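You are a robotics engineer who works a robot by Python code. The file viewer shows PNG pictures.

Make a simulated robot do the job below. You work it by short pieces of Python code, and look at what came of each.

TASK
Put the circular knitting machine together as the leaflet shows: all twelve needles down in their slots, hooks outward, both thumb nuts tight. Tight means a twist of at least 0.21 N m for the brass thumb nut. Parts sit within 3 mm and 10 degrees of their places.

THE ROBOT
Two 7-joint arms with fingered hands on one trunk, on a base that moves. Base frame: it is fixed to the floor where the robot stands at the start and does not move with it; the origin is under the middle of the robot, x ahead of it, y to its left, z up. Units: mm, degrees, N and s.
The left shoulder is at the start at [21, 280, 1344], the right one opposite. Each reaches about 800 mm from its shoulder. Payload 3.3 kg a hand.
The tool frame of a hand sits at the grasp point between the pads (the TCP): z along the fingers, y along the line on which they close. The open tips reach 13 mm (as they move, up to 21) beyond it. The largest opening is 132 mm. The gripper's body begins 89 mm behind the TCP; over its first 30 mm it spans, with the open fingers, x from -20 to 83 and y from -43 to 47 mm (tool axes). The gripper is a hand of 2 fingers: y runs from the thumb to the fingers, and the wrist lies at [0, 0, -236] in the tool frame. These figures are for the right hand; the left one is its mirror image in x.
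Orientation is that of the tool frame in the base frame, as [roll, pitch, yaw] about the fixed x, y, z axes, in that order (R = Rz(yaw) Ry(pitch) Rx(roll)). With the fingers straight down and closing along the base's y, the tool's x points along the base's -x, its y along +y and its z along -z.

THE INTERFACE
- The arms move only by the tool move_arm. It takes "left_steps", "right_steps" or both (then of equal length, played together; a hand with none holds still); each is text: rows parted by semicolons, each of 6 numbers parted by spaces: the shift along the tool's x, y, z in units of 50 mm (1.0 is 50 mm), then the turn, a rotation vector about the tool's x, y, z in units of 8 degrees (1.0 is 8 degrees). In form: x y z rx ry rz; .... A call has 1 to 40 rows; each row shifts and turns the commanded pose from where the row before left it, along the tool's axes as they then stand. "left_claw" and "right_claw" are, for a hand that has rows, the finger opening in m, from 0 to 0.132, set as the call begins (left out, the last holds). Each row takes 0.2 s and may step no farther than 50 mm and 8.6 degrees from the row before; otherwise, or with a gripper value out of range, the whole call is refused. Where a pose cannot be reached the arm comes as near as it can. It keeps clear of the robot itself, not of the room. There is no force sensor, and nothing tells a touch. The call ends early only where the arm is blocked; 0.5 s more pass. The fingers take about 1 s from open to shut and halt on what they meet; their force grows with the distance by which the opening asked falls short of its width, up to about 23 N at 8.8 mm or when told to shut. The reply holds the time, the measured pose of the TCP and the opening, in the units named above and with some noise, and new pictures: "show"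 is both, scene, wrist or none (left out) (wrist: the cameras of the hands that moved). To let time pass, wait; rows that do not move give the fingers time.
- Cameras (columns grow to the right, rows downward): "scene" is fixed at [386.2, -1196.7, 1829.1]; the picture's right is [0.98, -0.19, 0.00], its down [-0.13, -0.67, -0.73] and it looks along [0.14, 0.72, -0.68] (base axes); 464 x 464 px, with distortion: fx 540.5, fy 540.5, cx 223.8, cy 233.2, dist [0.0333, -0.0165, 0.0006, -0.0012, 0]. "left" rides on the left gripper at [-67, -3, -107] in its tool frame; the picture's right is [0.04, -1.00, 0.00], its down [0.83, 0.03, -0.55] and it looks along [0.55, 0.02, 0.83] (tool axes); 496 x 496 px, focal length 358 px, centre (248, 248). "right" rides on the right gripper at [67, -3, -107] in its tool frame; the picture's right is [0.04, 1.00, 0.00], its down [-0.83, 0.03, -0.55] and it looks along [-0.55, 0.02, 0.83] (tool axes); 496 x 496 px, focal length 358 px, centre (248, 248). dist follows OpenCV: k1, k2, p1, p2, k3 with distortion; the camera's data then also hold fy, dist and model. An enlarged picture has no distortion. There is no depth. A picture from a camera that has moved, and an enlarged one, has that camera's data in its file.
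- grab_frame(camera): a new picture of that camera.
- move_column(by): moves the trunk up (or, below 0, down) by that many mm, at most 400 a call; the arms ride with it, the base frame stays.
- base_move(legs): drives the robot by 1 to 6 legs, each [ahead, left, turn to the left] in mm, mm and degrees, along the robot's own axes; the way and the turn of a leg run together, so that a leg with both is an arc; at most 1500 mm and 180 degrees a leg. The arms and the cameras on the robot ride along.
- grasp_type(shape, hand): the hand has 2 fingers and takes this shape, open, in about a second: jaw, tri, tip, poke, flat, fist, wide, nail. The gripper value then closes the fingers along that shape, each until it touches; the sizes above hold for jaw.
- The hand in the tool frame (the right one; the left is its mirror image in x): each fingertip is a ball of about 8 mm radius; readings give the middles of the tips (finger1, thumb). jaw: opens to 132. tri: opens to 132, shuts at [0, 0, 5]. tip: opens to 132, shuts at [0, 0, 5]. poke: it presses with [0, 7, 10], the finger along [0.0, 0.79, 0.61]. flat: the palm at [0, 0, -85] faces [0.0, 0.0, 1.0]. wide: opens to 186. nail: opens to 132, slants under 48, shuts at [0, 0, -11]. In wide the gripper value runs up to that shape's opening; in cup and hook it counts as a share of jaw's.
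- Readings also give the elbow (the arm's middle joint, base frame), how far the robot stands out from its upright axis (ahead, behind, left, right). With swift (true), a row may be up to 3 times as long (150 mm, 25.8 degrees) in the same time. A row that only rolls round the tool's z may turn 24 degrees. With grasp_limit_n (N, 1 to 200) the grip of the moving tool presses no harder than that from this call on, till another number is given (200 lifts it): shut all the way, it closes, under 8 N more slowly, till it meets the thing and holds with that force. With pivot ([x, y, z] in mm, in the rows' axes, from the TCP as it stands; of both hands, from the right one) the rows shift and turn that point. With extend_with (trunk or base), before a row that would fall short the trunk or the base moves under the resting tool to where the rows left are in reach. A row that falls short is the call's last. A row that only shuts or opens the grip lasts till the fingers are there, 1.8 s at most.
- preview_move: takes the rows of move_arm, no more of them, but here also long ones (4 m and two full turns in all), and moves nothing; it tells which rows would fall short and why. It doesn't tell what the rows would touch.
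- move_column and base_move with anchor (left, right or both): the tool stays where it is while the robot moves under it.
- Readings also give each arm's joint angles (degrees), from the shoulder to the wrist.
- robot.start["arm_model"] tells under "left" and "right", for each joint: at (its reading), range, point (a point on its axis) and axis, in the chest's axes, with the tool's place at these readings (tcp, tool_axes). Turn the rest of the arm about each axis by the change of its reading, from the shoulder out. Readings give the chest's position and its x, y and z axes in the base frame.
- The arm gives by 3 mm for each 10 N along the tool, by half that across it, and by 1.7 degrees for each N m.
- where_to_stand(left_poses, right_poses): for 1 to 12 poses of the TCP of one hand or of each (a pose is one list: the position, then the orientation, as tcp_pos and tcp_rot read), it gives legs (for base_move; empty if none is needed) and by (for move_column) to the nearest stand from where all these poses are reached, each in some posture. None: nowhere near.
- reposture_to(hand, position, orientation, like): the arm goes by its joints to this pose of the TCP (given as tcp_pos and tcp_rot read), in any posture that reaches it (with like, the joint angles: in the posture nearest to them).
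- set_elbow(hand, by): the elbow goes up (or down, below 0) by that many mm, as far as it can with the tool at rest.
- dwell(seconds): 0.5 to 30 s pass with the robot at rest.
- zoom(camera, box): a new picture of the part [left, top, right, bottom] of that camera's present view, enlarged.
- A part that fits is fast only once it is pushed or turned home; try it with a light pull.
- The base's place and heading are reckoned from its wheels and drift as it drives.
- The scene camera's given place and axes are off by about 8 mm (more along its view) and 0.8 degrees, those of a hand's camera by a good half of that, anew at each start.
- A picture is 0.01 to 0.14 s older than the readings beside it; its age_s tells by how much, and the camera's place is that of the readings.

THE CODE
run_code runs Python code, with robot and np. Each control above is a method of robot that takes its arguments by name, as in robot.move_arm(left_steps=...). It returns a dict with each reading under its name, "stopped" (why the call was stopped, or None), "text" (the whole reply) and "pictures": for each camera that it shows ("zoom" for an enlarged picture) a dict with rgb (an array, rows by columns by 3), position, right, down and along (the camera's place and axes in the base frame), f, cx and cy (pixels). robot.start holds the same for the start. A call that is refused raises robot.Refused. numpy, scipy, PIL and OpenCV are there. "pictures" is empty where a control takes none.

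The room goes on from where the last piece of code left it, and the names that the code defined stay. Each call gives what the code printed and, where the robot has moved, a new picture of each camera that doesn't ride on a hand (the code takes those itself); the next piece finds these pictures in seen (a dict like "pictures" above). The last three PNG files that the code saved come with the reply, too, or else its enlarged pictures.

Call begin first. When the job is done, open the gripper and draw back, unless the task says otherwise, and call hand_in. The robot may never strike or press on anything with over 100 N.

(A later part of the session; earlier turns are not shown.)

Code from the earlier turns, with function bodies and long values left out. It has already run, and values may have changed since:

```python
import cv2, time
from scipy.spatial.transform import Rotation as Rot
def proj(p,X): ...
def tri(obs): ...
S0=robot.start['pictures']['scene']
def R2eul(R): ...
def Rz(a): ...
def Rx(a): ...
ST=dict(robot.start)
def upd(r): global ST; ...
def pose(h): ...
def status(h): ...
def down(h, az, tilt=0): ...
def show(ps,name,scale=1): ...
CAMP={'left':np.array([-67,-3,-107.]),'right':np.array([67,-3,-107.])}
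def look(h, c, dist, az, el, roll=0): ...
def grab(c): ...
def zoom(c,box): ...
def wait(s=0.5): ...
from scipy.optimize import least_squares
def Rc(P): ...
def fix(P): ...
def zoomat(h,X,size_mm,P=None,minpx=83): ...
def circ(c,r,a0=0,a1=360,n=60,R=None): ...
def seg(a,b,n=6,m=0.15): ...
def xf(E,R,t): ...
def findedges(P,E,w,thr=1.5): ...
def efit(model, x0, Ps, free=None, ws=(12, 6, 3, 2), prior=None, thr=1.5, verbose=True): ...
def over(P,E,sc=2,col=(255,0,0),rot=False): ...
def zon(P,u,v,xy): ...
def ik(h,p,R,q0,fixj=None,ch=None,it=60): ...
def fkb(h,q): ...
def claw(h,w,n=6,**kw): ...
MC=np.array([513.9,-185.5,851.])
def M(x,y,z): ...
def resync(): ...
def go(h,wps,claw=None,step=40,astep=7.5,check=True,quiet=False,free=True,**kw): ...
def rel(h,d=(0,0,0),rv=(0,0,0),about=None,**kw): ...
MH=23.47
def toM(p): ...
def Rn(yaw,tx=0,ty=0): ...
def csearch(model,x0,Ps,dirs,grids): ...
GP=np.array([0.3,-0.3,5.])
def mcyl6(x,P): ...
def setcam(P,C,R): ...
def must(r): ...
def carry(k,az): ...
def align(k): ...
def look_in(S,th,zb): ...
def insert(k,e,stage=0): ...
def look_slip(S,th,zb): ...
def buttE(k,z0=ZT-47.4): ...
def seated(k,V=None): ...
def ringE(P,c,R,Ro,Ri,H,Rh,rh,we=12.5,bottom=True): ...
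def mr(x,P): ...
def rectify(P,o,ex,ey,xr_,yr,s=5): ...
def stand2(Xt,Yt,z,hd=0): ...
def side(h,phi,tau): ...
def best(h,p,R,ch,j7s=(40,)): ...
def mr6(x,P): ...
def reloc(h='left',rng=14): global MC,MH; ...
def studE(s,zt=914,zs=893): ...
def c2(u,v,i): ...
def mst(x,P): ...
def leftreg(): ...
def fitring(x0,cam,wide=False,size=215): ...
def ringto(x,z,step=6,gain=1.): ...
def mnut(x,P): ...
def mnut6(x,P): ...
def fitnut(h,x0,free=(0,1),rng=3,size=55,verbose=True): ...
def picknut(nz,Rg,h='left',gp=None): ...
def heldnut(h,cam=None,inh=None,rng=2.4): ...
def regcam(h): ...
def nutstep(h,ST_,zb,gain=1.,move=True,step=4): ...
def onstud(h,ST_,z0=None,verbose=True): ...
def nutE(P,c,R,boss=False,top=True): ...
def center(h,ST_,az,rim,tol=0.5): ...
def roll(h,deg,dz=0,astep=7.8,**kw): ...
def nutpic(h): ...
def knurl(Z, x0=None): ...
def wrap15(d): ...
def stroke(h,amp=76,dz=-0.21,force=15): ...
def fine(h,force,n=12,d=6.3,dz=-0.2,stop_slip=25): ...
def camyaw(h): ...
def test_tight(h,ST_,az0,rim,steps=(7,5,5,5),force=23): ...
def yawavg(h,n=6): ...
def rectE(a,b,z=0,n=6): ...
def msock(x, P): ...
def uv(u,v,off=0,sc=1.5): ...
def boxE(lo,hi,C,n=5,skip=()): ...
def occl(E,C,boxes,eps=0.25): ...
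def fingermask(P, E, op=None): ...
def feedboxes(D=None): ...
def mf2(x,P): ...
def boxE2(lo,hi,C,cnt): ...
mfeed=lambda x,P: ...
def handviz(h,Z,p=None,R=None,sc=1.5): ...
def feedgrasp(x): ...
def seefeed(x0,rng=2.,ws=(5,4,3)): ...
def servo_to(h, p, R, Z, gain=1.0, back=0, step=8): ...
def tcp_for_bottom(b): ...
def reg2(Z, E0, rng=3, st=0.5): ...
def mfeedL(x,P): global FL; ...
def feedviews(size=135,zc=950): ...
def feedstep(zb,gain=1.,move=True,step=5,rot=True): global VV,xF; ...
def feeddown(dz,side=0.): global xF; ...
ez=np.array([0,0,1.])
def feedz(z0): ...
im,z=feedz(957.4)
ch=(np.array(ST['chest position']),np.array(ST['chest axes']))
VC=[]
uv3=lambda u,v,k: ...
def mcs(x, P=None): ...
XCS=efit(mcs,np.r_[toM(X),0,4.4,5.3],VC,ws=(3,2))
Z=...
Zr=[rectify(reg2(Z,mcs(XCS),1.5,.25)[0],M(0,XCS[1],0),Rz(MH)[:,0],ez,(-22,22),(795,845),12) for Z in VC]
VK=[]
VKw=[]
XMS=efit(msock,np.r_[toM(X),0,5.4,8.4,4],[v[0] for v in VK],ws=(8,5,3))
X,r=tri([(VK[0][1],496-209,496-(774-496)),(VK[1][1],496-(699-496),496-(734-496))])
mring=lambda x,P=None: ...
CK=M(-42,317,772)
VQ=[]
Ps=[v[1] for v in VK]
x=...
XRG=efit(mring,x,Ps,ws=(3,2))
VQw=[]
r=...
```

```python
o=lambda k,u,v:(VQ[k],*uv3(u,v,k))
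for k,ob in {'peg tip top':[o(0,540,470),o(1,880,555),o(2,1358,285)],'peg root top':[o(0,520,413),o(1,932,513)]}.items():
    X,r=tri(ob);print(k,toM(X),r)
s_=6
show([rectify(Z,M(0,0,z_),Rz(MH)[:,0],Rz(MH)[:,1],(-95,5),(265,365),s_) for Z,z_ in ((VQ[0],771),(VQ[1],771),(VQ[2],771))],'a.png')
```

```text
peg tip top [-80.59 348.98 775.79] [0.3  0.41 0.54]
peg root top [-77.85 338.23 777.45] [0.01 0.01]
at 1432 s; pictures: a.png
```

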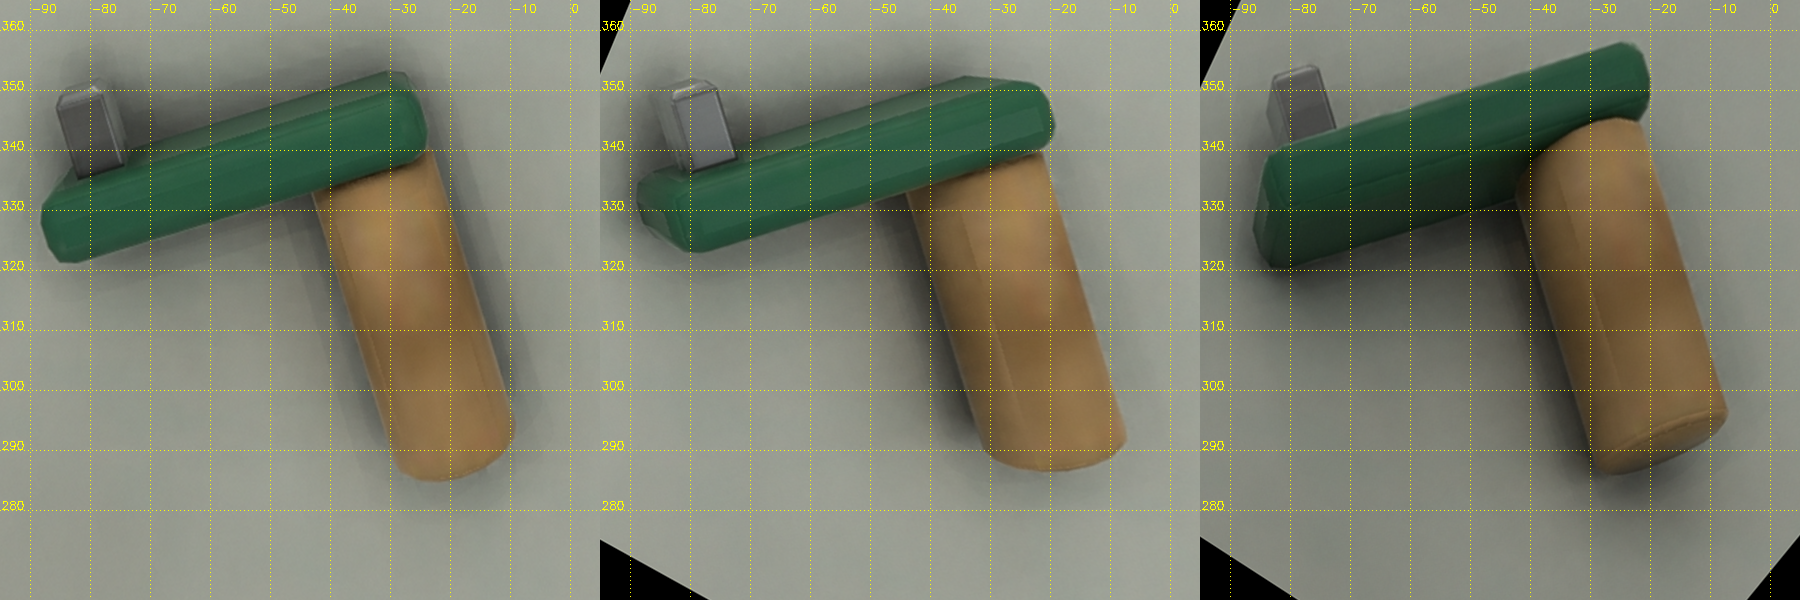

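```python
def rboxE(lo,hi,r,C,cnt):
    lo=np.array(lo,float)+r;hi=np.array(hi,float)-r;out=[];B=[lo,hi]
    for ax in range(3):
        j,k=(ax+1)%3,(ax+2)%3
        for sj in (0,1):
            for sk in (0,1):
                a=lo.copy();a[j]=B[sj][j];a[k]=B[sk][k];b=a.copy();b[ax]=hi[ax]
                n=np.cross(np.eye(3)[ax],C-a);n/=np.linalg.norm(n)
                if n[j]*(2*sj-1)<0: n=-n
                E=seg(a+r*n,b+r*n,cnt[ax],0.08)
                if n[k]*(2*sk-1)<0: E[:,0]=np.nan
                out.append(E)
    return np.vstack(out)
def cylsil(a,b,r,C,n=10,r2=None):
    a=np.array(a,float);b=np.array(b,float);d=(b-a)/np.linalg.norm(b-a);c=C-a;c=c-(c@d)*d;D=np.linalg.norm(c);c/=D;s=np.cross(d,c);r2=r if r2 is None else r2
    co=r/D;si=np.sqrt(1-co*co);return np.vstack([seg(a+r*(co*c+g*si*s),b+r2*(co*c+g*si*s),n,.08) for g in (1,-1)])
def occlcyl(E,C,a,b,r,eps=.3):
    a=np.array(a,float);b=np.array(b,float);L=np.linalg.norm(b-a);d=(b-a)/L;X=np.nan_to_num(E[:,:3]);D=C-X;D/=np.linalg.norm(D,axis=1)[:,None]
    Y=X[:,None,:]+np.arange(0,90,1.)[None,:,None]*D[:,None,:]-a;t=Y@d;rr=np.linalg.norm(Y-t[...,None]*d,axis=2)
    E=E.copy();E[((t>eps)&(t<L-eps)&(rr<r-eps)).any(1),0]=np.nan;return E
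CP=dict(v0=-8.5,v1=55.,th=11.,aw=10.5,rr=3.,hv=45.,hr=10.7,hl=59.,pw=4.,pl=14.);cks=list(CP)
def crankE(C,D):
    arm=((D['v0'],-D['th'],-D['aw']),(D['v1'],0,D['aw']));peg=((-D['pw'],0,-D['pw']),(D['pw'],D['pl'],D['pw']))
    a,b=np.array([D['hv'],-D['th'],0]),np.array([D['hv'],-D['hl'],0])
    Ec=circ(b+[0,.5,0],D['hr']-.4,n=24,R=Rx(90))
    if C[1]>b[1]:
        nr=Ec[:,:3]-(b+[0,.5,0]);Ec[((C-Ec[:,:3])*nr).sum(1)<0,0]=np.nan
    E=np.vstack([rboxE(*arm,D['rr'],C,(14,3,4)),rboxE(*peg,0.6,C,(4,8,4)),cylsil(a,b,D['hr'],C,12),Ec])
    E=occl(E,C,[(np.array(arm[0])+.8,np.array(arm[1])-.8),(np.array(peg[0])+.1,np.array(peg[1])-.1)]);return occlcyl(E,C,a,b,D['hr'],.9)
def mcrankR(t,R,P,D=None): return fingermask(P,xf(crankE(R.T@(P['position']-t),CP if D is None else D),R,t))
def mcr2(x,P): return mcrankR(x[:3],Rn(*x[3:6]),P,dict(zip(cks,x[6:])))
x0=np.r_[M(-77.5,338,772),MH+16.5,0,0,[CP[k] for k in cks]]
x=efit(mcr2,x0,VQ,free=[0,1,2,3],ws=(10,6))
x=efit(mcr2,x,VQ,ws=(8,5,3),prior=[5]*3+[3]*3+[2]*len(cks));print(toM(x[:3]),x[3]-MH,dict(zip(cks,np.round(x[6:],2).tolist())))
show([over(Z,mcr2(x,Z),1.3,rot=True) for Z in VQ],'a.png')
```

```text
fit [311.67  88.38 770.73  38.9    0.     0.    -8.5   55.    11.    10.5    3.    45.    10.7   59.     4.    14.  ] med 1.64 inl 0.26
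fit [311.67  88.38 770.73  38.9    0.    -0.    -8.5   55.   -12.94  10.5    3.    45.    10.7   59.     4.    14.  ] med 0.00 inl 0.43
[-77.72 337.32 770.73] 15.68998920071007 {'v0': -8.5, 'v1': 55.0, 'th': -12.94, 'aw': 10.5, 'rr': 3.0, 'hv': 45.0, 'hr': 10.7, 'hl': 59.0, 'pw': 4.0, 'pl': 14.0}
at 1432 s; pictures: a.png
```

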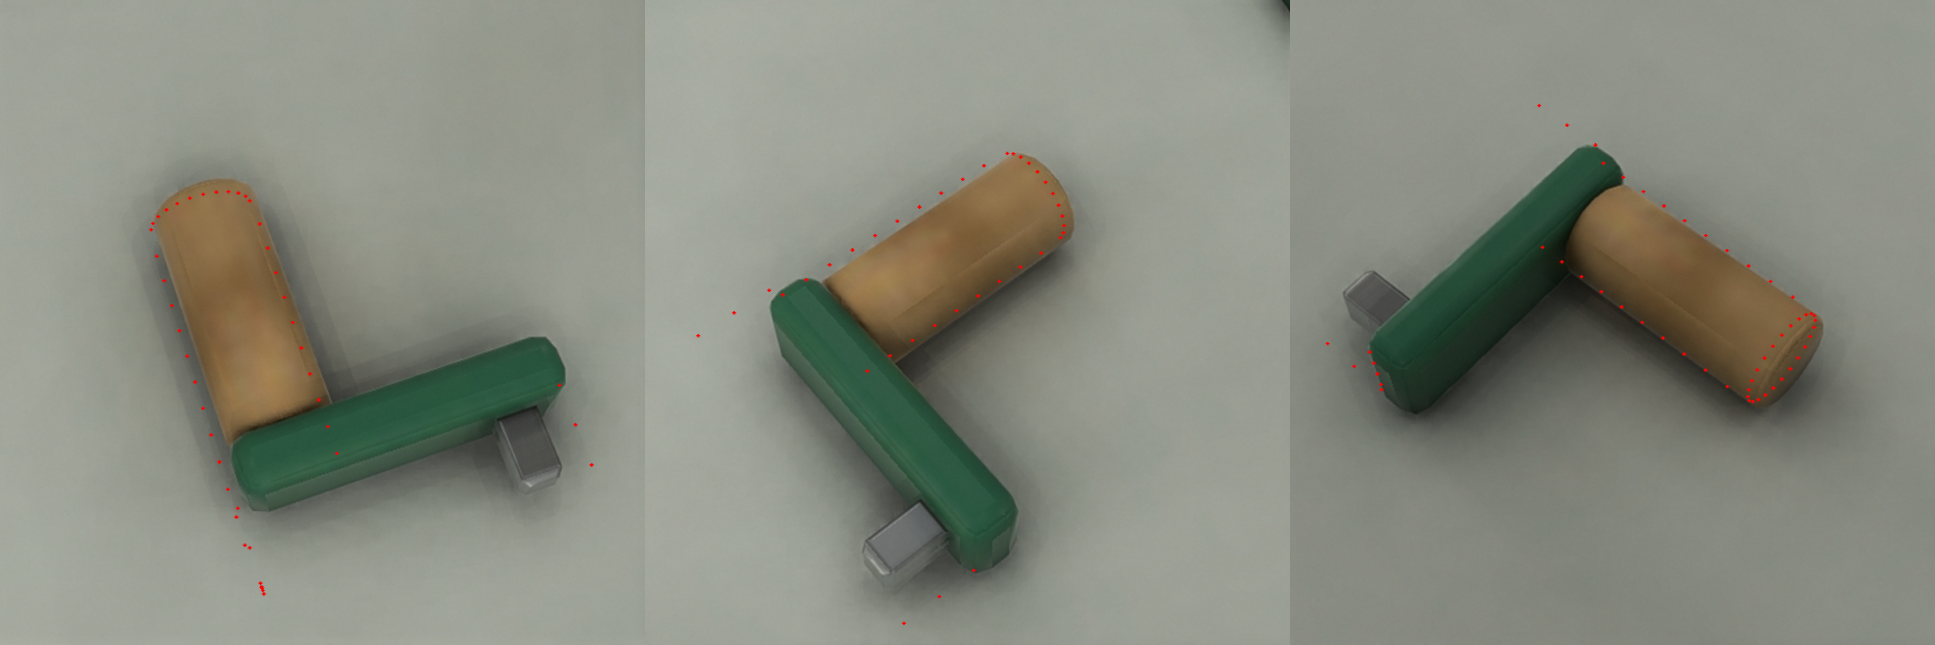

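```python
NOMASK=[False]
_occl,_occlcyl,_fingermask=occl,occlcyl,fingermask
def occl(E,C,boxes,eps=0.25): return E if NOMASK[0] else _occl(E,C,boxes,eps)
def occlcyl(E,C,a,b,r,eps=.3): return E if NOMASK[0] else _occlcyl(E,C,a,b,r,eps)
def fingermask(P,E,op=None): return E if NOMASK[0] else _fingermask(P,E)
def rboxE(lo,hi,r,C,cnt):
    lo=np.array(lo,float)+r;hi=np.array(hi,float)-r;out=[];B=[lo,hi]
    for ax in range(3):
        j,k=(ax+1)%3,(ax+2)%3
        for sj in (0,1):
            for sk in (0,1):
                a=lo.copy();a[j]=B[sj][j];a[k]=B[sk][k];b=a.copy();b[ax]=hi[ax]
                n=np.cross(np.eye(3)[ax],C-a);n/=np.linalg.norm(n)
                if n[j]*(2*sj-1)+n[k]*(2*sk-1)<0: n=-n
                E=seg(a+r*n,b+r*n,cnt[ax],0.08)
                if not NOMASK[0] and (n[k]*(2*sk-1)<0 or n[j]*(2*sj-1)<0): E[:,0]=np.nan
                out.append(E)
    return np.vstack(out)
def crankE(C,D):
    arm=((D['v0'],-D['th'],-D['aw']),(D['v1'],0,D['aw']));peg=((-D['pw'],0,-D['pw']),(D['pw'],D['pl'],D['pw']))
    a,b=np.array([D['hv'],-D['th'],0]),np.array([D['hv'],-D['hl'],0])
    Ec=circ(b+[0,.5,0],D['hr']-.4,n=24,R=Rx(90))
    if not NOMASK[0]:
        nr=Ec[:,:3]-(b+[0,.5,0]);f=((C-Ec[:,:3])*nr).sum(1)>0;Ec[~f if C[1]>b[1] else f,0]=np.nan
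    E=np.vstack([rboxE(*arm,D['rr'],C,(14,3,4)),rboxE(*peg,0.6,C,(4,8,4)),cylsil(a,b,D['hr'],C,12),Ec])
    E=occl(E,C,[(np.array(arm[0])+.8,np.array(arm[1])-.8),(np.array(peg[0])+.1,np.array(peg[1])-.1)]);return occlcyl(E,C,a,b,D['hr'],.9)
def efit2(model,x0,Ps,free=None,ws=(12,6,3,2),prior=None,thr=1.5,verbose=True):
    x=np.array(x0,float);free=list(range(len(x))) if free is None else list(free);xp=x.copy()
    for w in ws:
        ob=[]
        for P in Ps:
            E=model(x,P);v=~np.isnan(E[:,0]);q,n,ok=findedges(P,E[v],w,thr);ob.append((np.where(v)[0][ok],q[ok],n[ok],v.sum()))
        def res(y,wp=True):
            z=x.copy();z[free]=y;o=[np.nan_to_num(((proj(P,model(z,P)[i,:3])-q)*n).sum(1)) for P,(i,q,n,_) in zip(Ps,ob)]
            if prior is not None and wp: o.append(0.3*((z-xp)/np.array(prior,float))[free])
            return np.concatenate(o)
        NOMASK[0]=True
        try: s=least_squares(res,x[free],loss='cauchy',f_scale=max(0.5,w/5));x[free]=s.x;e=res(s.x,False)
        finally: NOMASK[0]=False
    efit.inl=(np.abs(e)<1).sum()/sum(o[3] for o in ob)
    if verbose: print('fit',x,'med %.2f inl %.2f'%(np.median(np.abs(e)),efit.inl))
    return x
x0=np.r_[M(-77.5,337.5,772),MH+16,0,0,-9,55,10.5,10.5,3,46,10.7,60.5,4,14]
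x=efit2(mcr2,x0,VQ,ws=(10,7,5,3),prior=[5]*3+[3]*3+[2]*len(cks));print(toM(x[:3]),x[3]-MH,dict(zip(cks,np.round(x[6:],2).tolist())))
show([over(Z,mcr2(x,Z),1.3,rot=True) for Z in VQ],'a.png')
```

```text
fit [311.37  89.11 770.94  40.49   2.28  -0.3  -11.03  53.08  14.31   9.08   6.61  43.82  10.73  63.47   4.07  13.1 ] med 0.56 inl 0.59
[-77.71 338.11 770.94] 17.277850802972782 {'v0': -11.03, 'v1': 53.08, 'th': 14.31, 'aw': 9.08, 'rr': 6.61, 'hv': 43.82, 'hr': 10.73, 'hl': 63.47, 'pw': 4.07, 'pl': 13.1}
at 1432 s; pictures: a.png
```

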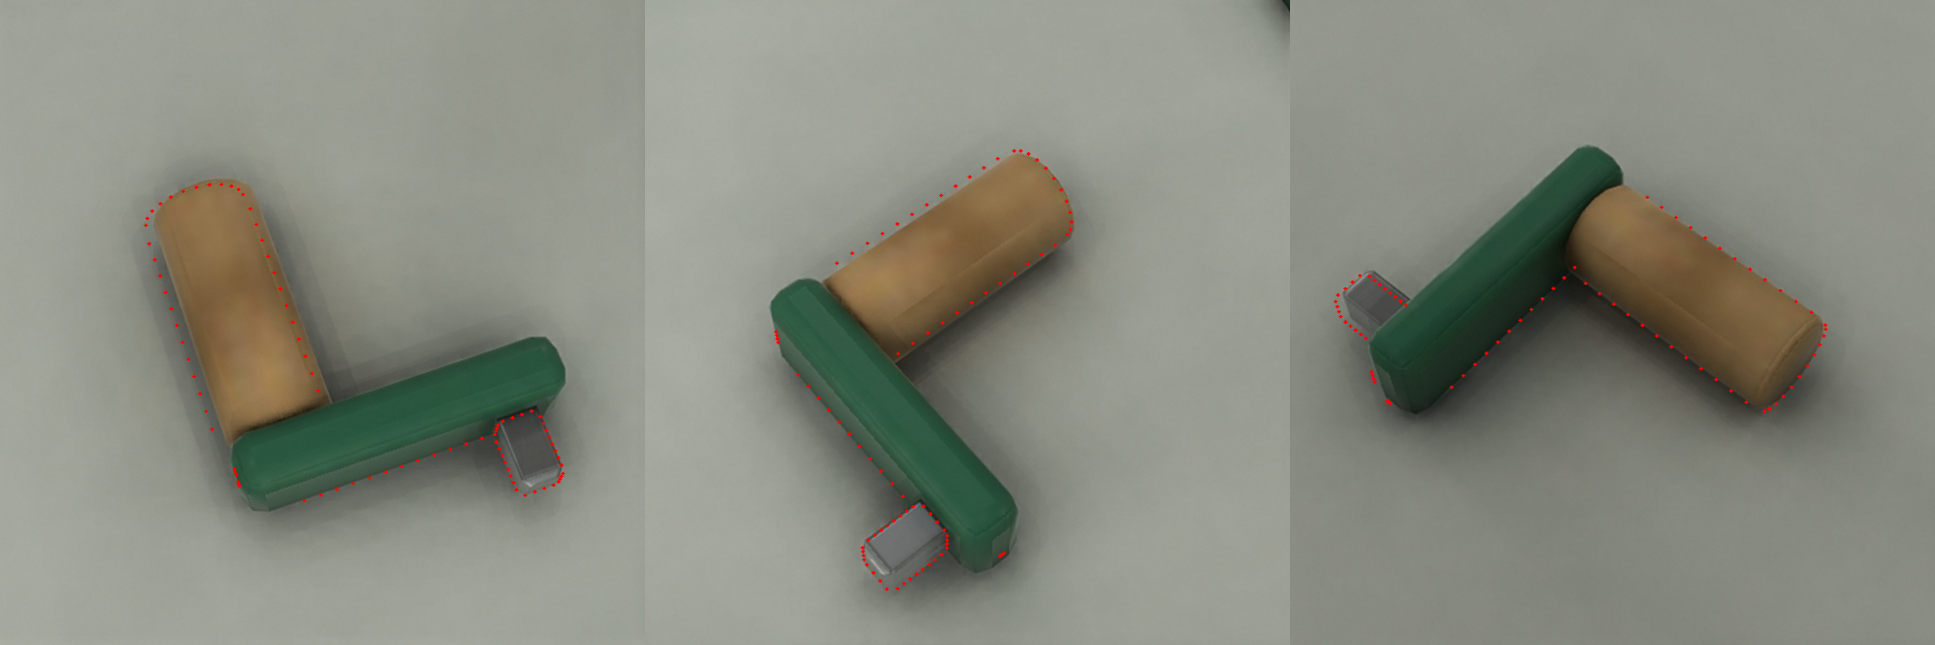

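```python
def crankE(C,D):
    arm=((D['v0'],-D['th'],-D['aw']),(D['v1'],0,D['aw']));peg=((-D['pw'],0,-D['pw']),(D['pw'],D['pl'],D['pw']))
    a,b=np.array([D['hv'],-D['th'],0]),np.array([D['hv'],-D['hl'],0])
    Ec=circ(b+[0,.5,0],D['hr']-.4,n=24,R=Rx(90))
    if not NOMASK[0]:
        nr=Ec[:,:3]-(b+[0,.5,0]);f=((C-Ec[:,:3])*nr).sum(1)>0;Ec[~f if C[1]<b[1] and False else f,0]=np.nan if True else 0
    Ea=occl(rboxE(*arm,D['rr'],C,(14,3,4)),C,[peg],0);Ea=occlcyl(Ea,C,a,b,D['hr'],0)
    Ep=occl(rboxE(*peg,0.6,C,(4,8,4)),C,[arm],0.3);Ep=occlcyl(Ep,C,a,b,D['hr'],0)
    if not NOMASK[0]: Ep[Ep[:,1]<0.8,0]=np.nan
    Eh=occl(np.vstack([cylsil(a,b,D['hr'],C,12),Ec]),C,[arm],0.3)
    return np.vstack([Ea,Ep,Eh])
def withshift(model,Ps,n):
    idx={id(P):i for i,P in enumerate(Ps)}
    def m(x,P):
        i=idx[id(P)];E=model(x[:n],P);E=E.copy();E[:,:3]+=x[n+2*i]*P['right']+x[n+2*i+1]*P['down'];return E
    return m
x0=np.r_[M(-77.5,337.5,772),MH+16.5,0,0,-9,54,10.5,10.5,3,44,10.5,61,4,14]
m=withshift(mcr2,VQ,16)
x=efit2(m,np.r_[x0,np.zeros(6)],VQ,ws=(10,7,5,3),prior=[5]*3+[3]*3+[1.5]*len(cks)+[.3]*6);print(toM(x[:3]),x[3]-MH,dict(zip(cks,np.round(x[6:16],2).tolist())))
show([over(Z,m(x,Z),1.3,rot=True) for Z in VQ],'a.png')
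```

```text
fit [311.79  89.16 771.88  40.32   1.33  -0.13 -10.96  52.95  11.71  11.29   4.63  42.09  10.56  62.26   4.12  13.77  -0.05   0.52  -0.46  -0.26  -1.33  -0.1 ] med 0.22 inl 0.80
[-77.3  337.99 771.88] 17.107853418638843 {'v0': -10.96, 'v1': 52.95, 'th': 11.71, 'aw': 11.29, 'rr': 4.63, 'hv': 42.09, 'hr': 10.56, 'hl': 62.26, 'pw': 4.12, 'pl': 13.77}
at 1432 s; pictures: a.png
```

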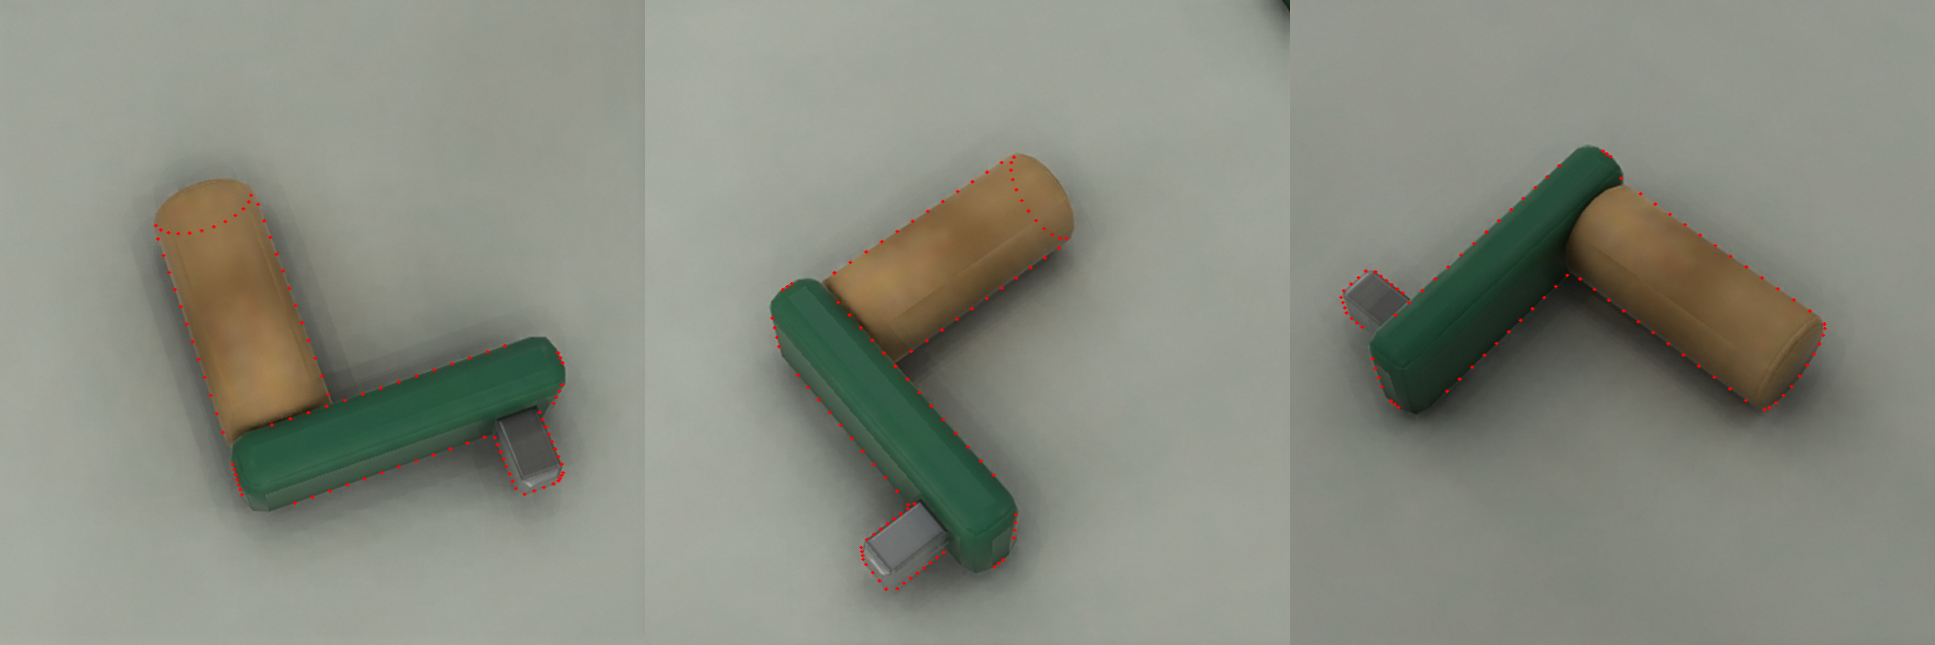

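```python
CP=dict(v0=-11.,v1=53.,th=11.8,aw=11.1,rr=4.4,hv=42.,hr=10.6,hl=62.,pw=4.05,pl=13.8)
def crankE(C,D):
    arm=((D['v0'],-D['th'],-D['aw']),(D['v1'],0,D['aw']));peg=((-D['pw'],0,-D['pw']),(D['pw'],D['pl'],D['pw']))
    a,b=np.array([D['hv'],-D['th'],0]),np.array([D['hv'],-D['hl'],0])
    Ec=circ(b+[0,.5,0],D['hr']-.4,n=24,R=Rx(90))
    if not NOMASK[0]:
        nr=Ec[:,:3]-(b+[0,.5,0]);f=((C-Ec[:,:3])*nr).sum(1)>0;Ec[f if C[1]<b[1] else ~f,0]=np.nan
    Ea=occl(rboxE(*arm,D['rr'],C,(14,3,4)),C,[peg],0);Ea=occlcyl(Ea,C,a,b,D['hr'],0)
    Ep=occl(rboxE(*peg,0.6,C,(4,8,4)),C,[arm],0.3);Ep=occlcyl(Ep,C,a,b,D['hr'],0)
    if not NOMASK[0]: Ep[Ep[:,1]<0.8,0]=np.nan
    Eh=occl(np.vstack([cylsil(a,b,D['hr'],C,12),Ec]),C,[arm],0.3)
    return np.vstack([Ea,Ep,Eh])
XCK=np.r_[toM(x[:3]),x[3]-MH]
am=robot.start['arm_model']['right'];print({k:(v if k in('tcp','tool_axes') else None) for k,v in am.items()} if isinstance(am,dict) else am)
try:
    for j in am['joints']: print(j)
except Exception as e: print(am)
```

```text
{'at': None, 'range': None, 'point': None, 'axis': None, 'slides': None, 'tcp': [178.7, -589.5, -242.6], 'tool_axes': [[-1.0, -0.0001, -0.0079], [-0.0001, 1.0, -0.0034], [0.0079, -0.0034, -1.0]]}
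{'at': [119.75, 20.5, 95.49, 111.0, 64.59, 19.77, 45.34], 'range': [[-66.0, 170.0], [-23.0, 147.0], [-147.0, 147.0], [2.0, 144.0], [-84.0, 84.0], [-115.0, 115.0], [-172.0, 172.0]], 'point': [[15.9, -211.1, 1.4], [15.9, -277.1, 1.6], [86.8, -307.7, 42.5], [245.0, -405.2, 130.7], [159.3, -571.6, 60.2], [176.8, -588.7, -6.3], [177.3, -588.9, -61.3]], 'axis': [[0.0, -1.0, 0.0023], [0.4989, -0.002, -0.8667], [0.8118, -0.3492, 0.4681], [0.5256, 0.0877, -0.8462], [0.6667, -0.6603, 0.3457], [0.7029, 0.7113, 0.0031], [0.0079, -0.0034, -1.0]], 'slides': [False, False, False, False, False, False, False], 'tcp': [178.7, -589.5, -242.6], 'tool_axes': [[-1.0, -0.0001, -0.0079], [-0.0001, 1.0, -0.0034], [0.0079, -0.0034, -1.0]]}
at 1432 s; pictures: none, as the robot has not moved
```

```python
def marg(q): return min(q[1]+8,147-q[1],144-q[3],q[3]-20,84-abs(q[4]),170-q[0],q[0]+60,105-abs(q[5]),172-abs(q[6]),147-abs(q[2]))
def best2(h,p,R,ch,j3s=(-140,-120,-100,-80,-60,-40),zmin=900):
    out=(-99,None,None)
    for j3 in j3s:
        for s in ([80,40,j3,90,-20,0,0],[30,70,j3,90,20,-30,90],[80,40,j3,90,-20,0,-100]):
            q,P=ik(h,p,R,s,2,ch,30)
            if q is not None: break
        if q is None or P[3][2]<zmin: continue
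        m=marg(q)
        if m>out[0]: out=(m,q,P)
    return out
def toolInCrank(phi,s):
    z=np.array([0,np.sin(np.radians(phi)),-np.cos(np.radians(phi))]);y=np.array([s,0,0.]);return np.c_[np.cross(y,z),y,z]
def RCF(): return Rz(MH)@np.array([[0,0,1],[0,1,0],[-1,0,0.]]).T
GC=np.array([42,-25,1.5])
def crankTCP(t,Rk,phi,s):
    R=Rk@toolInCrank(phi,s);return t+Rk@GC-R@GP,R
import time;t0=time.time()
for s in (1,-1):
  for phi in (15,35,50):
    p,R=crankTCP(M(1,-126,820.5),RCF(),phi,s);res=[]
    for Yt in (-50,40,130):
      for hd in (-15,10):
        for z in (1180,1300):
            m,q,P=best2('right',p,R,stand2(-380,Yt,z,hd),(-130,-100,-70,-40));res.append((round(m),Yt,hd,z,None if q is None else np.round(q).astype(int).tolist(),None if q is None else np.round(toM(P[3])).tolist()))
    res.sort(key=lambda r:-r[0]);print('s',s,'phi',phi,'cam',np.round(toM(p+R@CAMP['right'])));[print('    ',r) for r in res[:3]]
print(time.time()-t0)
```

```text
s 1 phi 15 cam [-126. -116.  860.]
     (39, 130, -15, 1180, [12, 47, -70, 105, 40, 3, 37], [-428.0, -345.0, 971.0])
     (37, 40, -15, 1180, [8, 34, -70, 107, 40, -3, 22], [-421.0, -378.0, 928.0])
     (37, 130, -15, 1300, [10, 29, -70, 67, 44, 24, 46], [-407.0, -272.0, 1041.0])
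s 1 phi 35 cam [-131. -161.  860.]
     (50, 130, -15, 1180, [22, 53, -70, 94, 22, 24, 49], [-408.0, -374.0, 1005.0])
     (43, 40, -15, 1180, [37, 45, -100, 99, 41, 8, 48], [-350.0, -447.0, 1000.0])
     (41, -50, -15, 1180, [34, 33, -100, 100, 42, -1, 39], [-326.0, -488.0, 964.0])
s 1 phi 50 cam [-124. -194.  860.]
     (59, 130, -15, 1180, [31, 51, -70, 81, 7, 44, 51], [-376.0, -375.0, 1013.0])
     (53, 40, -15, 1180, [28, 45, -70, 91, 6, 29, 44], [-369.0, -443.0, 989.0])
     (47, 40, 10, 1300, [-13, 41, -40, 75, 17, 48, 33], [-308.0, -410.0, 1071.0])
s -1 phi 15 cam [ -91. -244.  865.]
     (37, 130, -15, 1300, [10, 29, -70, 66, 44, 24, -134], [-407.0, -272.0, 1040.0])
     (31, 130, 10, 1300, [-24, 31, -40, 79, 53, 30, -138], [-369.0, -289.0, 1057.0])
     (29, 130, -15, 1180, [12, 47, -70, 105, 40, 3, -143], [-428.0, -344.0, 971.0])
s -1 phi 35 cam [ -54. -270.  865.]
     (42, 130, -15, 1180, [39, 54, -100, 92, 42, 21, -121], [-370.0, -384.0, 1029.0])
     (40, 40, -15, 1180, [37, 45, -100, 99, 41, 9, -132], [-350.0, -446.0, 999.0])
     (40, 130, 10, 1300, [-20, 41, -40, 71, 41, 46, -131], [-335.0, -326.0, 1077.0])
s -1 phi 50 cam [ -21. -280.  865.]
     (47, 40, -15, 1180, [44, 46, -100, 89, 30, 27, -123], [-331.0, -454.0, 1019.0])
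     (47, 130, -15, 1180, [45, 51, -100, 78, 35, 41, -113], [-346.0, -381.0, 1035.0])
     (41, -50, -15, 1180, [42, 36, -100, 94, 29, 14, -131], [-307.0, -508.0, 992.0])
5.674902439117432
at 1432 s; pictures: none, as the robot has not moved
```

```python
def armclear(P):
    # least gap between the arm's links (as capsules) and machine / cone
    obs=[M(53*np.cos(a),53*np.sin(a),969) for a in np.radians(np.arange(0,360,30))]+[M(0,101,919),M(0,-101,919),M(92,0,958),M(-2,547,890)]
    obs=np.array(obs);out=1e9
    for a,b,r in ((P[1],P[3],75),(P[3],P[4],60),(P[4],P[5],55),(P[5],P[6],45)):
        d=b-a;t=np.clip((obs-a)@d/(d@d),0,1);out=min(out,np.linalg.norm(obs-a-t[:,None]*d,axis=1).min()-r)
    return out
tK,RK=M(*XCK[:3]),Rn(MH+XCK[3],1.0,0)
p,R=crankTCP(tK,RK,35,1);print(toM(p),toM(p+R@[0,0,-236]))
for Yt in (300,400,500,600):
  for hd in (-15,0,15):
    for z in (1220,1300):
        m,q,P=best2('right',p,R,stand2(-345,Yt,z,hd),(-130,-115,-100,-85))
        if q is not None and m>0: print(Yt,hd,z,round(m),np.round(q).astype(int),np.round(toM(P[3])),'clear %.0f'%armclear(P))
```

```text
[-28.57 323.48 776.82] [ 12.24 190.9  967.75]
300 0 1220 21 [ 58  13 -85  78 -56  -2 127] [ -75.  -16. 1069.] clear 21
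300 0 1300 14 [  55    6 -100   60  -41    8  121] [ -84.   17. 1132.] clear 48
300 15 1220 34 [ 53  33 -85  99 -47 -10 138] [ -13.  -40. 1069.] clear 15
300 15 1300 35 [ 44  27 -85  81 -41  -7 123] [ -38.  -19. 1109.] clear 30
400 -15 1220 15 [  68    7 -100   64  -54   19  115] [-136.   51. 1109.] clear 48
400 -15 1300 5 [  66   -3 -130   48  -25   35  127] [-135.   99. 1169.] clear 48
400 0 1220 38 [  66   30 -100   90  -45    8  128] [ -81.    1. 1110.] clear 42
400 0 1300 31 [  56   23 -100   71  -41   11  116] [ -93.   34. 1142.] clear 48
400 15 1220 36 [ 50  51 -85 108 -45  -4 130] [ -42.  -24. 1094.] clear 26
400 15 1300 47 [  50   43 -100   91  -29    2  123] [ -36.    7. 1151.] clear 48
500 -15 1220 26 [  76   18 -115   69  -44   31  115] [-147.   93. 1142.] clear 48
500 -15 1300 16 [  68    8 -130   49  -27   41  117] [-145.  142. 1175.] clear 48
500 0 1220 37 [  66   44 -100   91  -47   15  117] [-115.   40. 1126.] clear 48
500 0 1300 41 [  56   36 -100   72  -43   18  106] [-115.   75. 1158.] clear 48
500 15 1220 36 [ 47  67 -85 108 -42   6 119] [ -83.   16. 1129.] clear 48
500 15 1300 47 [ 38  57 -85  91 -37   9 108] [ -81.   44. 1161.] clear 48
600 -15 1220 31 [  76   24 -115   57  -53   41   97] [-163.  167. 1143.] clear 48
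600 -15 1300 10 [  64   11 -130   30  -37   56   99] [-158.  230. 1161.] clear 48
600 0 1220 32 [  75   53 -115   85  -42   29  108] [-135.  106. 1160.] clear 48
600 0 1300 36 [  56   43 -100   63  -48   29   93] [-132.  143. 1170.] clear 48
600 15 1220 43 [  56   78 -100  101  -38   21  107] [-111.   85. 1170.] clear 48
600 15 1300 47 [ 35  66 -85  83 -37  22  98] [-102.  112. 1187.] clear 48
at 1432 s; pictures: none, as the robot has not moved
```

```python
def odo():
    r=robot.dwell(seconds=0.5);upd(r);o=r['robot x, y, heading'];return toM(np.r_[o[:2],0])[:2],o[2]-MH
def drive(Xt,Yt,hd=None):
    p,a=odo();d=Rz(-a)@np.r_[Xt-p[0],Yt-p[1],0];legs=[[float(d[0]),float(d[1]),0]]
    if hd is not None and abs(hd-a)>0.5: legs.append([0,0,float(hd-a)])
    r=upd(robot.base_move(legs=legs));resync();print('drive',r['stopped'],odo(),r['stands out']);return r
must(go('left',[(M(-70,300,1000),down('left',MH)),(M(-90,370,1080),down('left',MH-52,5))],claw=40))
Rpk=crankTCP(tK,RK,35,1)[1]
must(go('right',[(M(40,-200,960),down('right',MH+90,10)),(M(-10,-150,1050),down('right',MH+20,0)),(M(0,-100,1050),down('right',MH-40,-10))],claw=45))
drive(-345,480)
```

```text
left t=1435.8 pos=[287.5, 114.6, 1080.6] rot=[-180.0, -4.9, -28.8] open=40.0 j=[121.1, 43.3, -108.6, 134.5, -72.0, 15.4, 29.1] stop=None err [-0.    1.03  0.6 ] [ 0.05  0.09 -0.01]
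right t=1441.7 pos=[555.1, -282.7, 1048.8] rot=[-179.7, -9.9, 163.1] open=44.4 j=[113.8, 41.1, -111.9, 122.0, -69.2, 19.2, 130.5] stop=None err [-0.33  0.23 -1.2 ] [-0.31 -0.01 -0.06]
drive None (array([-337.3 ,  483.46]), np.float64(9.592518973737338)) [381.0, 296.0, 529.0, 520.0]
at 1446 s; pictures: scene
```

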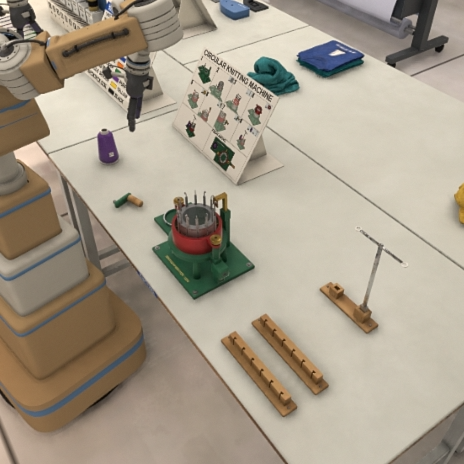

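```python
h='right';ch=(np.array(ST['chest position']),np.array(ST['chest axes']))
p,R=look(h,M(0,0,926),300,MH-70,42);print(toM(p),best2(h,p,R,ch)[0])
must(go(h,[(p,R)],claw=80));wait()
P,Z,x=reloc(h,18);print(MC,MH,odo())
im=over(Z,mcyl6(x,Z),1,rot=True)
CN=M(-2,547,825);VN=[];VNw=[]
for a_,el,d in ((90,40,300),(45,35,280)):
    p,R=look(h,CN,d,MH+a_,el);print(toM(p),best2(h,p,R,ch)[0])
show([im,P['rgb'][::-1,::-1]],'a.png')
```

```text
[ -48.37  122.26 1039.65] -99
NOT MOVED: right hand would fall short: row 5, 6 (row 5: joint 3, 4 at its end (1 is at the shoulder); short by 21.0 mm and 4.0 degrees; the last pose is in reach with the trunk moved by 100.0 mm; with extend_with the robot looks for a place from which the rows are in reach)

Traceback (most recent call last):
  File "code181", line 3, in <module>
    must(go(h,[(p,R)],claw=80));wait()
    ~~~~^^^^^^^^^^^^^^^^^^^^^^^
  File "code69", line 4, in must
    if r is None or r['stopped']: raise Halt('move failed')
                                  ^^^^^^^^^^^^^^^^^^^^^^^^^
Halt: move failed
at 1446 s; pictures: scene
```

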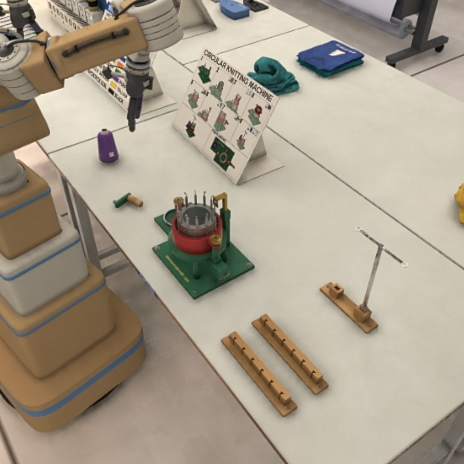

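```python
c=[]
for a_ in (-75,-60):
  for el in (45,56,65):
    for tg in (0,60,100):
        p,R=look(h,M(0,tg,915),250,MH+a_,el);c.append((best2(h,p,R,ch,(-125,-110,-95))[0],a_,el,tg,toM(p)))
c.sort(key=lambda r:-r[0]);[print(r) for r in c[:6]]
c=[r for r in c if r[4][2]>995 and r[3]<=60];_,a_,el,tg,_=c[0];print(c[0])
p,R=look(h,M(0,tg,915),250,MH+a_,el)
must(go(h,[(p,R)],claw=80));wait()
P,Z,x=reloc(h,18);print(MC,MH,odo())
show([over(Z,mcyl6(x,Z),1,rot=True),P['rgb'][::-1,::-1]],'a.png')
```

```text
(np.float64(8.17044342385924), -75, 56, 100, array([ -21.09,  168.93, 1015.66]))
(np.float64(7.868496238000432), -75, 65, 100, array([ -16.79,  152.86, 1025.69]))
(np.float64(5.723913311692385), -60, 65, 100, array([ -29.9 ,  146.72, 1025.69]))
(np.float64(3.861346862462767), -60, 56, 100, array([ -38.21,  161.12, 1015.66]))
(np.float64(3.7655786489584813), -75, 56, 60, array([ -21.09,  128.93, 1015.66]))
(np.float64(3.110930638181131), -75, 45, 60, array([ -25.72,  146.2 , 1000.06]))
(np.float64(3.7655786489584813), -75, 56, 60, array([ -21.09,  128.93, 1015.66]))
right t=1447.8 pos=[447.3, -83.6, 1015.9] rot=[-180.0, 0.4, 128.5] open=78.9 j=[120.2, 72.9, -121.5, 134.1, -82.5, 3.8, 143.3] stop=None err [ 1.47 -2.76  0.24] [0.08 0.06 0.29]
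fit [ 517.7  -190.29  924.34   22.96    0.      0.  ] med 0.34 inl 0.68
shift [ 1.67  0.73 -1.66 -0.25  0.    0.  ]
[ 517.21 -189.62  851.  ] 22.960379907965788 (array([-341.02,  481.17]), np.float64(9.83962009203421))
at 1449 s; pictures: scene, a.png
```

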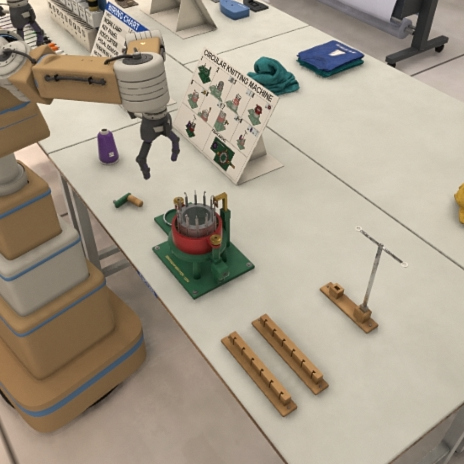

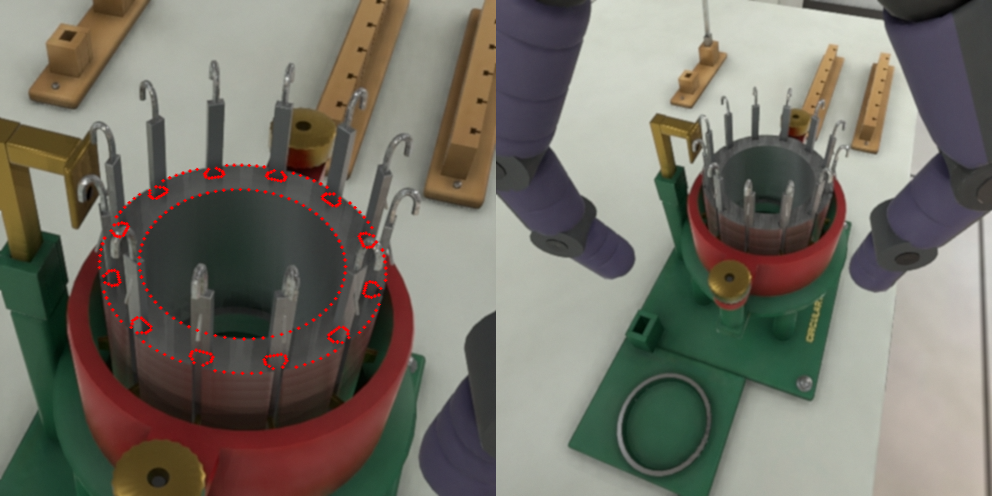

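```python
def clear(h): return armclear(fkb(h,ST[h+'_joint angles'])[2])
def Rk_of(x,R0): return Rot.from_rotvec(np.radians(x[3:6])).as_matrix()@R0
def seecrank(t0,R0,Ps=None,rng=3,prior=(2,2,2,1,1,1),size=110,ws=(6,4,3),free=None):
    if Ps is None: Ps=[zoomat(h,t0+R0@[24,-20,0],size)]
    m=lambda x,P:mcrankR(x[:3],Rk_of(x,R0),P);x=np.r_[t0,0,0,0];Z=Ps[0]
    if rng:
        E0=m(x,Z);B=np.array([Z['right'],Z['down']]);s=csearch(lambda y,P:np.c_[E0[:,:3]+y@B,E0[:,3:]],np.zeros(2),[Z],np.eye(2),[np.arange(-rng,rng+.1,.5)]*2);x[:3]+=s@B
    x=efit2(m,x,Ps,free=free,ws=ws,prior=prior,verbose=False);return x[:3],Rk_of(x,R0),Ps
tK,RK=M(*XCK[:3]),Rn(MH+XCK[3],1.0,0)
p,R=crankTCP(tK,RK,35,1)
must(go(h,[(M(-25,300,980),down(h,MH-73,-15),30),(p+[0,0,70],R,20)],claw=42));wait()
t1,R1,Ps=seecrank(tK,RK,rng=6);print(toM(t1),R2eul(Rz(-MH)@R1),efit.inl,'clear',clear(h),toM(ST['right_elbow']))
show([over(Ps[0],mcrankR(t1,R1,Ps[0]),1.5)],'a.png')
```

```text
right t=1451.9 pos=[365.0, 96.6, 846.8] rot=[-179.9, -35.8, 130.2] open=40.5 j=[72.9, 52.2, -120.7, 102.2, -26.2, 9.8, 126.2] stop=None err [ 0.29 -0.48 -0.02] [-0.21 -0.07  0.19]
[-76.61 337.14 771.68] [ 2.94 -1.79 16.81] 0.8068181818181818 clear 97.6285466098874 [ -55.17   27.2  1235.3 ]
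at 1452 s; pictures: scene, a.png
```

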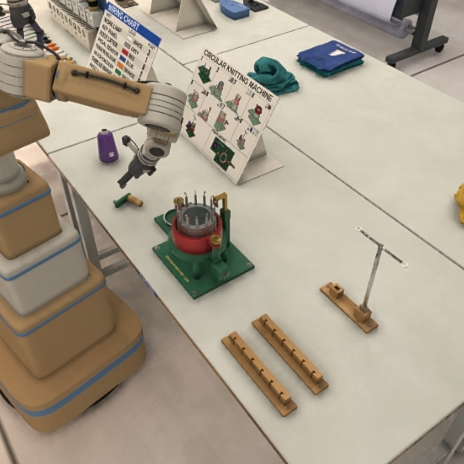

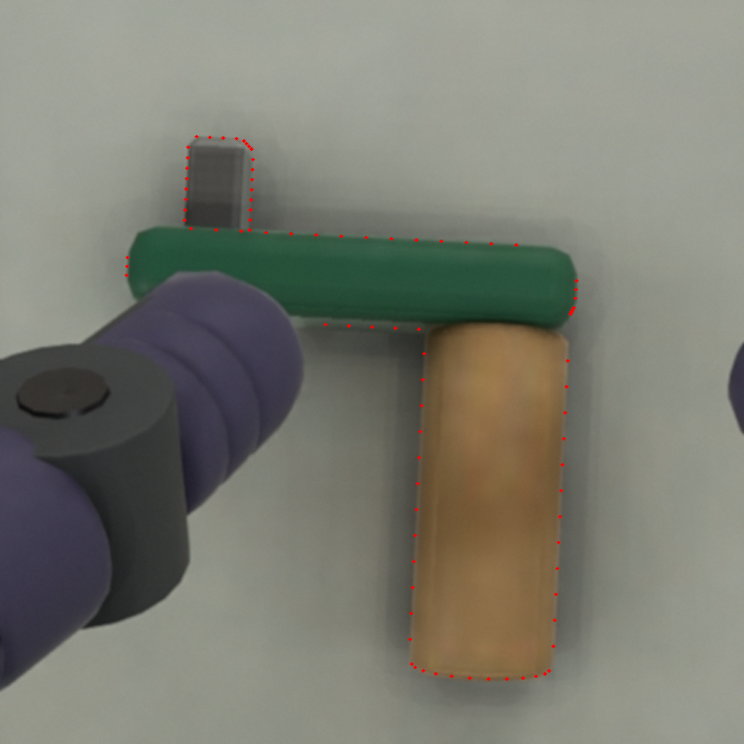

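```python
def seeflat(t,R,rng=2):
    t1,R1,Ps=seecrank(np.r_[t[:2],771.9],R,rng=rng,prior=(2,2,.3,.15,.15,1),ws=(5,4,3));t1=np.r_[zon(Ps[0],*proj(Ps[0],t1)[0],t1[:2])[:2],771.9] if False else t1
    print(' crank',toM(t1),R2eul(Rz(-MH)@R1),'%.2f'%efit.inl);return t1,R1,Ps
t1,R1,Ps=seeflat(t1,RK)
p,R=crankTCP(t1,R1,35,1);servo_to(h,p+[0,0,22],R,Ps[0],step=12)
t1,R1,Ps=seeflat(t1,R1)
p,R=crankTCP(t1,R1,35,1);servo_to(h,p+[0,0,2],R,Ps[0],step=5)
t1,R1,Ps=seeflat(t1,R1)
p,R=crankTCP(t1,R1,35,1);print('err',Rz(-MH)@(p-Ps[0]['tp']),'clear',clear(h),status(h))
u=proj(S0,p+[0,0,40])[0];Zs=zoom('scene',[u[0]-45,u[1]-45,u[0]+45,u[1]+45])
show([over(Ps[0],mcrankR(t1,R1,Ps[0]),1.5),cv2.resize(Zs['rgb'],None,fx=1.5,fy=1.5)],'a.png')
```

```text
crank [-76.65 336.96 771.65] [ 1.15 -0.09 16.98] 0.74
  servo [ -0.69  -1.08 -47.74] [ 0.36  0.22 -0.31]
 crank [-77.31 336.18 771.2 ] [ 1.25 -0.24 16.96] 0.75
  servo [  0.34  -0.28 -20.52] [ 0.1  -0.1  -0.06]
 crank [-76.86 337.3  771.06] [ 1.99 -0.76 16.93] 0.73
err [-0.94  0.15 -1.88] clear 48.08898603217767 right t=1455.8 pos=[364.3, 96.3, 778.7] rot=[180.0, -36.2, 130.0] open=40.5 j=[61.7, 45.3, -119.9, 86.9, -19.4, 13.7, 121.0] stop=None
at 1456 s; pictures: scene, a.png
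```

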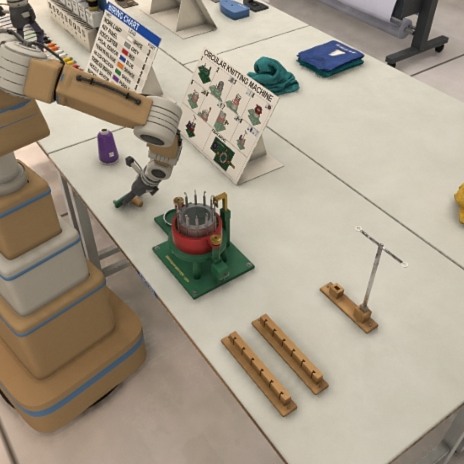

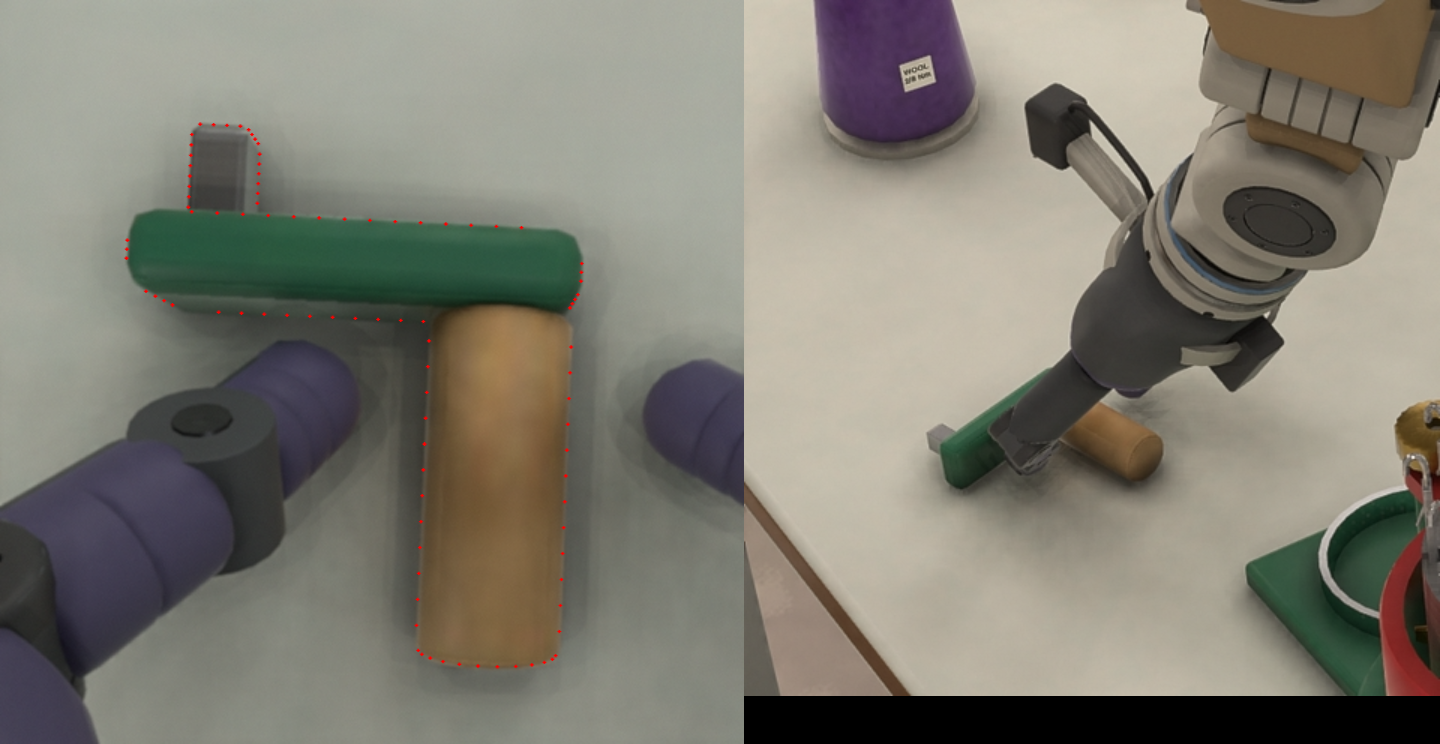

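```python
must(rel(h,Rz(MH)@[-0.5,0.1,-2.1],step=2,quiet=True));wait();print(status(h))
claw(h,24,4,grasp_limit_n=23);claw(h,0,6);wait()
t2,R2,Ps=seecrank(t1,R1,rng=2,prior=(2,2,.5,1,1,1));Z=Ps[0];print(toM(t2),R2eul(Rz(-MH)@R2),efit.inl,ST['right_opening'])
inh=lambda t,R,Z:(Z['tR'].T@(t-Z['tp']),Z['tR'].T@R)
CH=inh(t2,R2,Z);im1=over(Z,mcrankR(t2,R2,Z),1.5)
must(rel(h,[0,0,8],step=3,quiet=True));must(rel(h,[0,0,22],step=8,quiet=True));wait()
pm,Rm=pose(h);t3,R3,Ps=seecrank(pm+Rm@CH[0],Rm@CH[1],rng=3,prior=(2,2,2,5,5,5));Z=Ps[0];print(toM(t3),R2eul(Rz(-MH)@R3),efit.inl,ST['right_opening'])
u=proj(S0,pm+[0,0,0])[0];Zs=zoom('scene',[u[0]-39,u[1]-39,u[0]+39,u[1]+39])
show([im1,over(Z,mcrankR(t3,R3,Z),1.5),Zs['rgb']],'a.png')
```

```text
right t=1457.1 pos=[364.3, 96.1, 776.3] rot=[180.0, -36.2, 130.0] open=40.5 j=[61.3, 45.1, -119.8, 86.5, -19.2, 13.7, 120.9] stop=None
[-76.21 336.53 770.66] [ 0.85 -0.55 17.02] 0.6896551724137931 16.9
[-76.39 335.3  800.21] [ 0.08 -0.25 16.92] 0.7586206896551724 16.9
at 1464 s; pictures: scene, a.png
```

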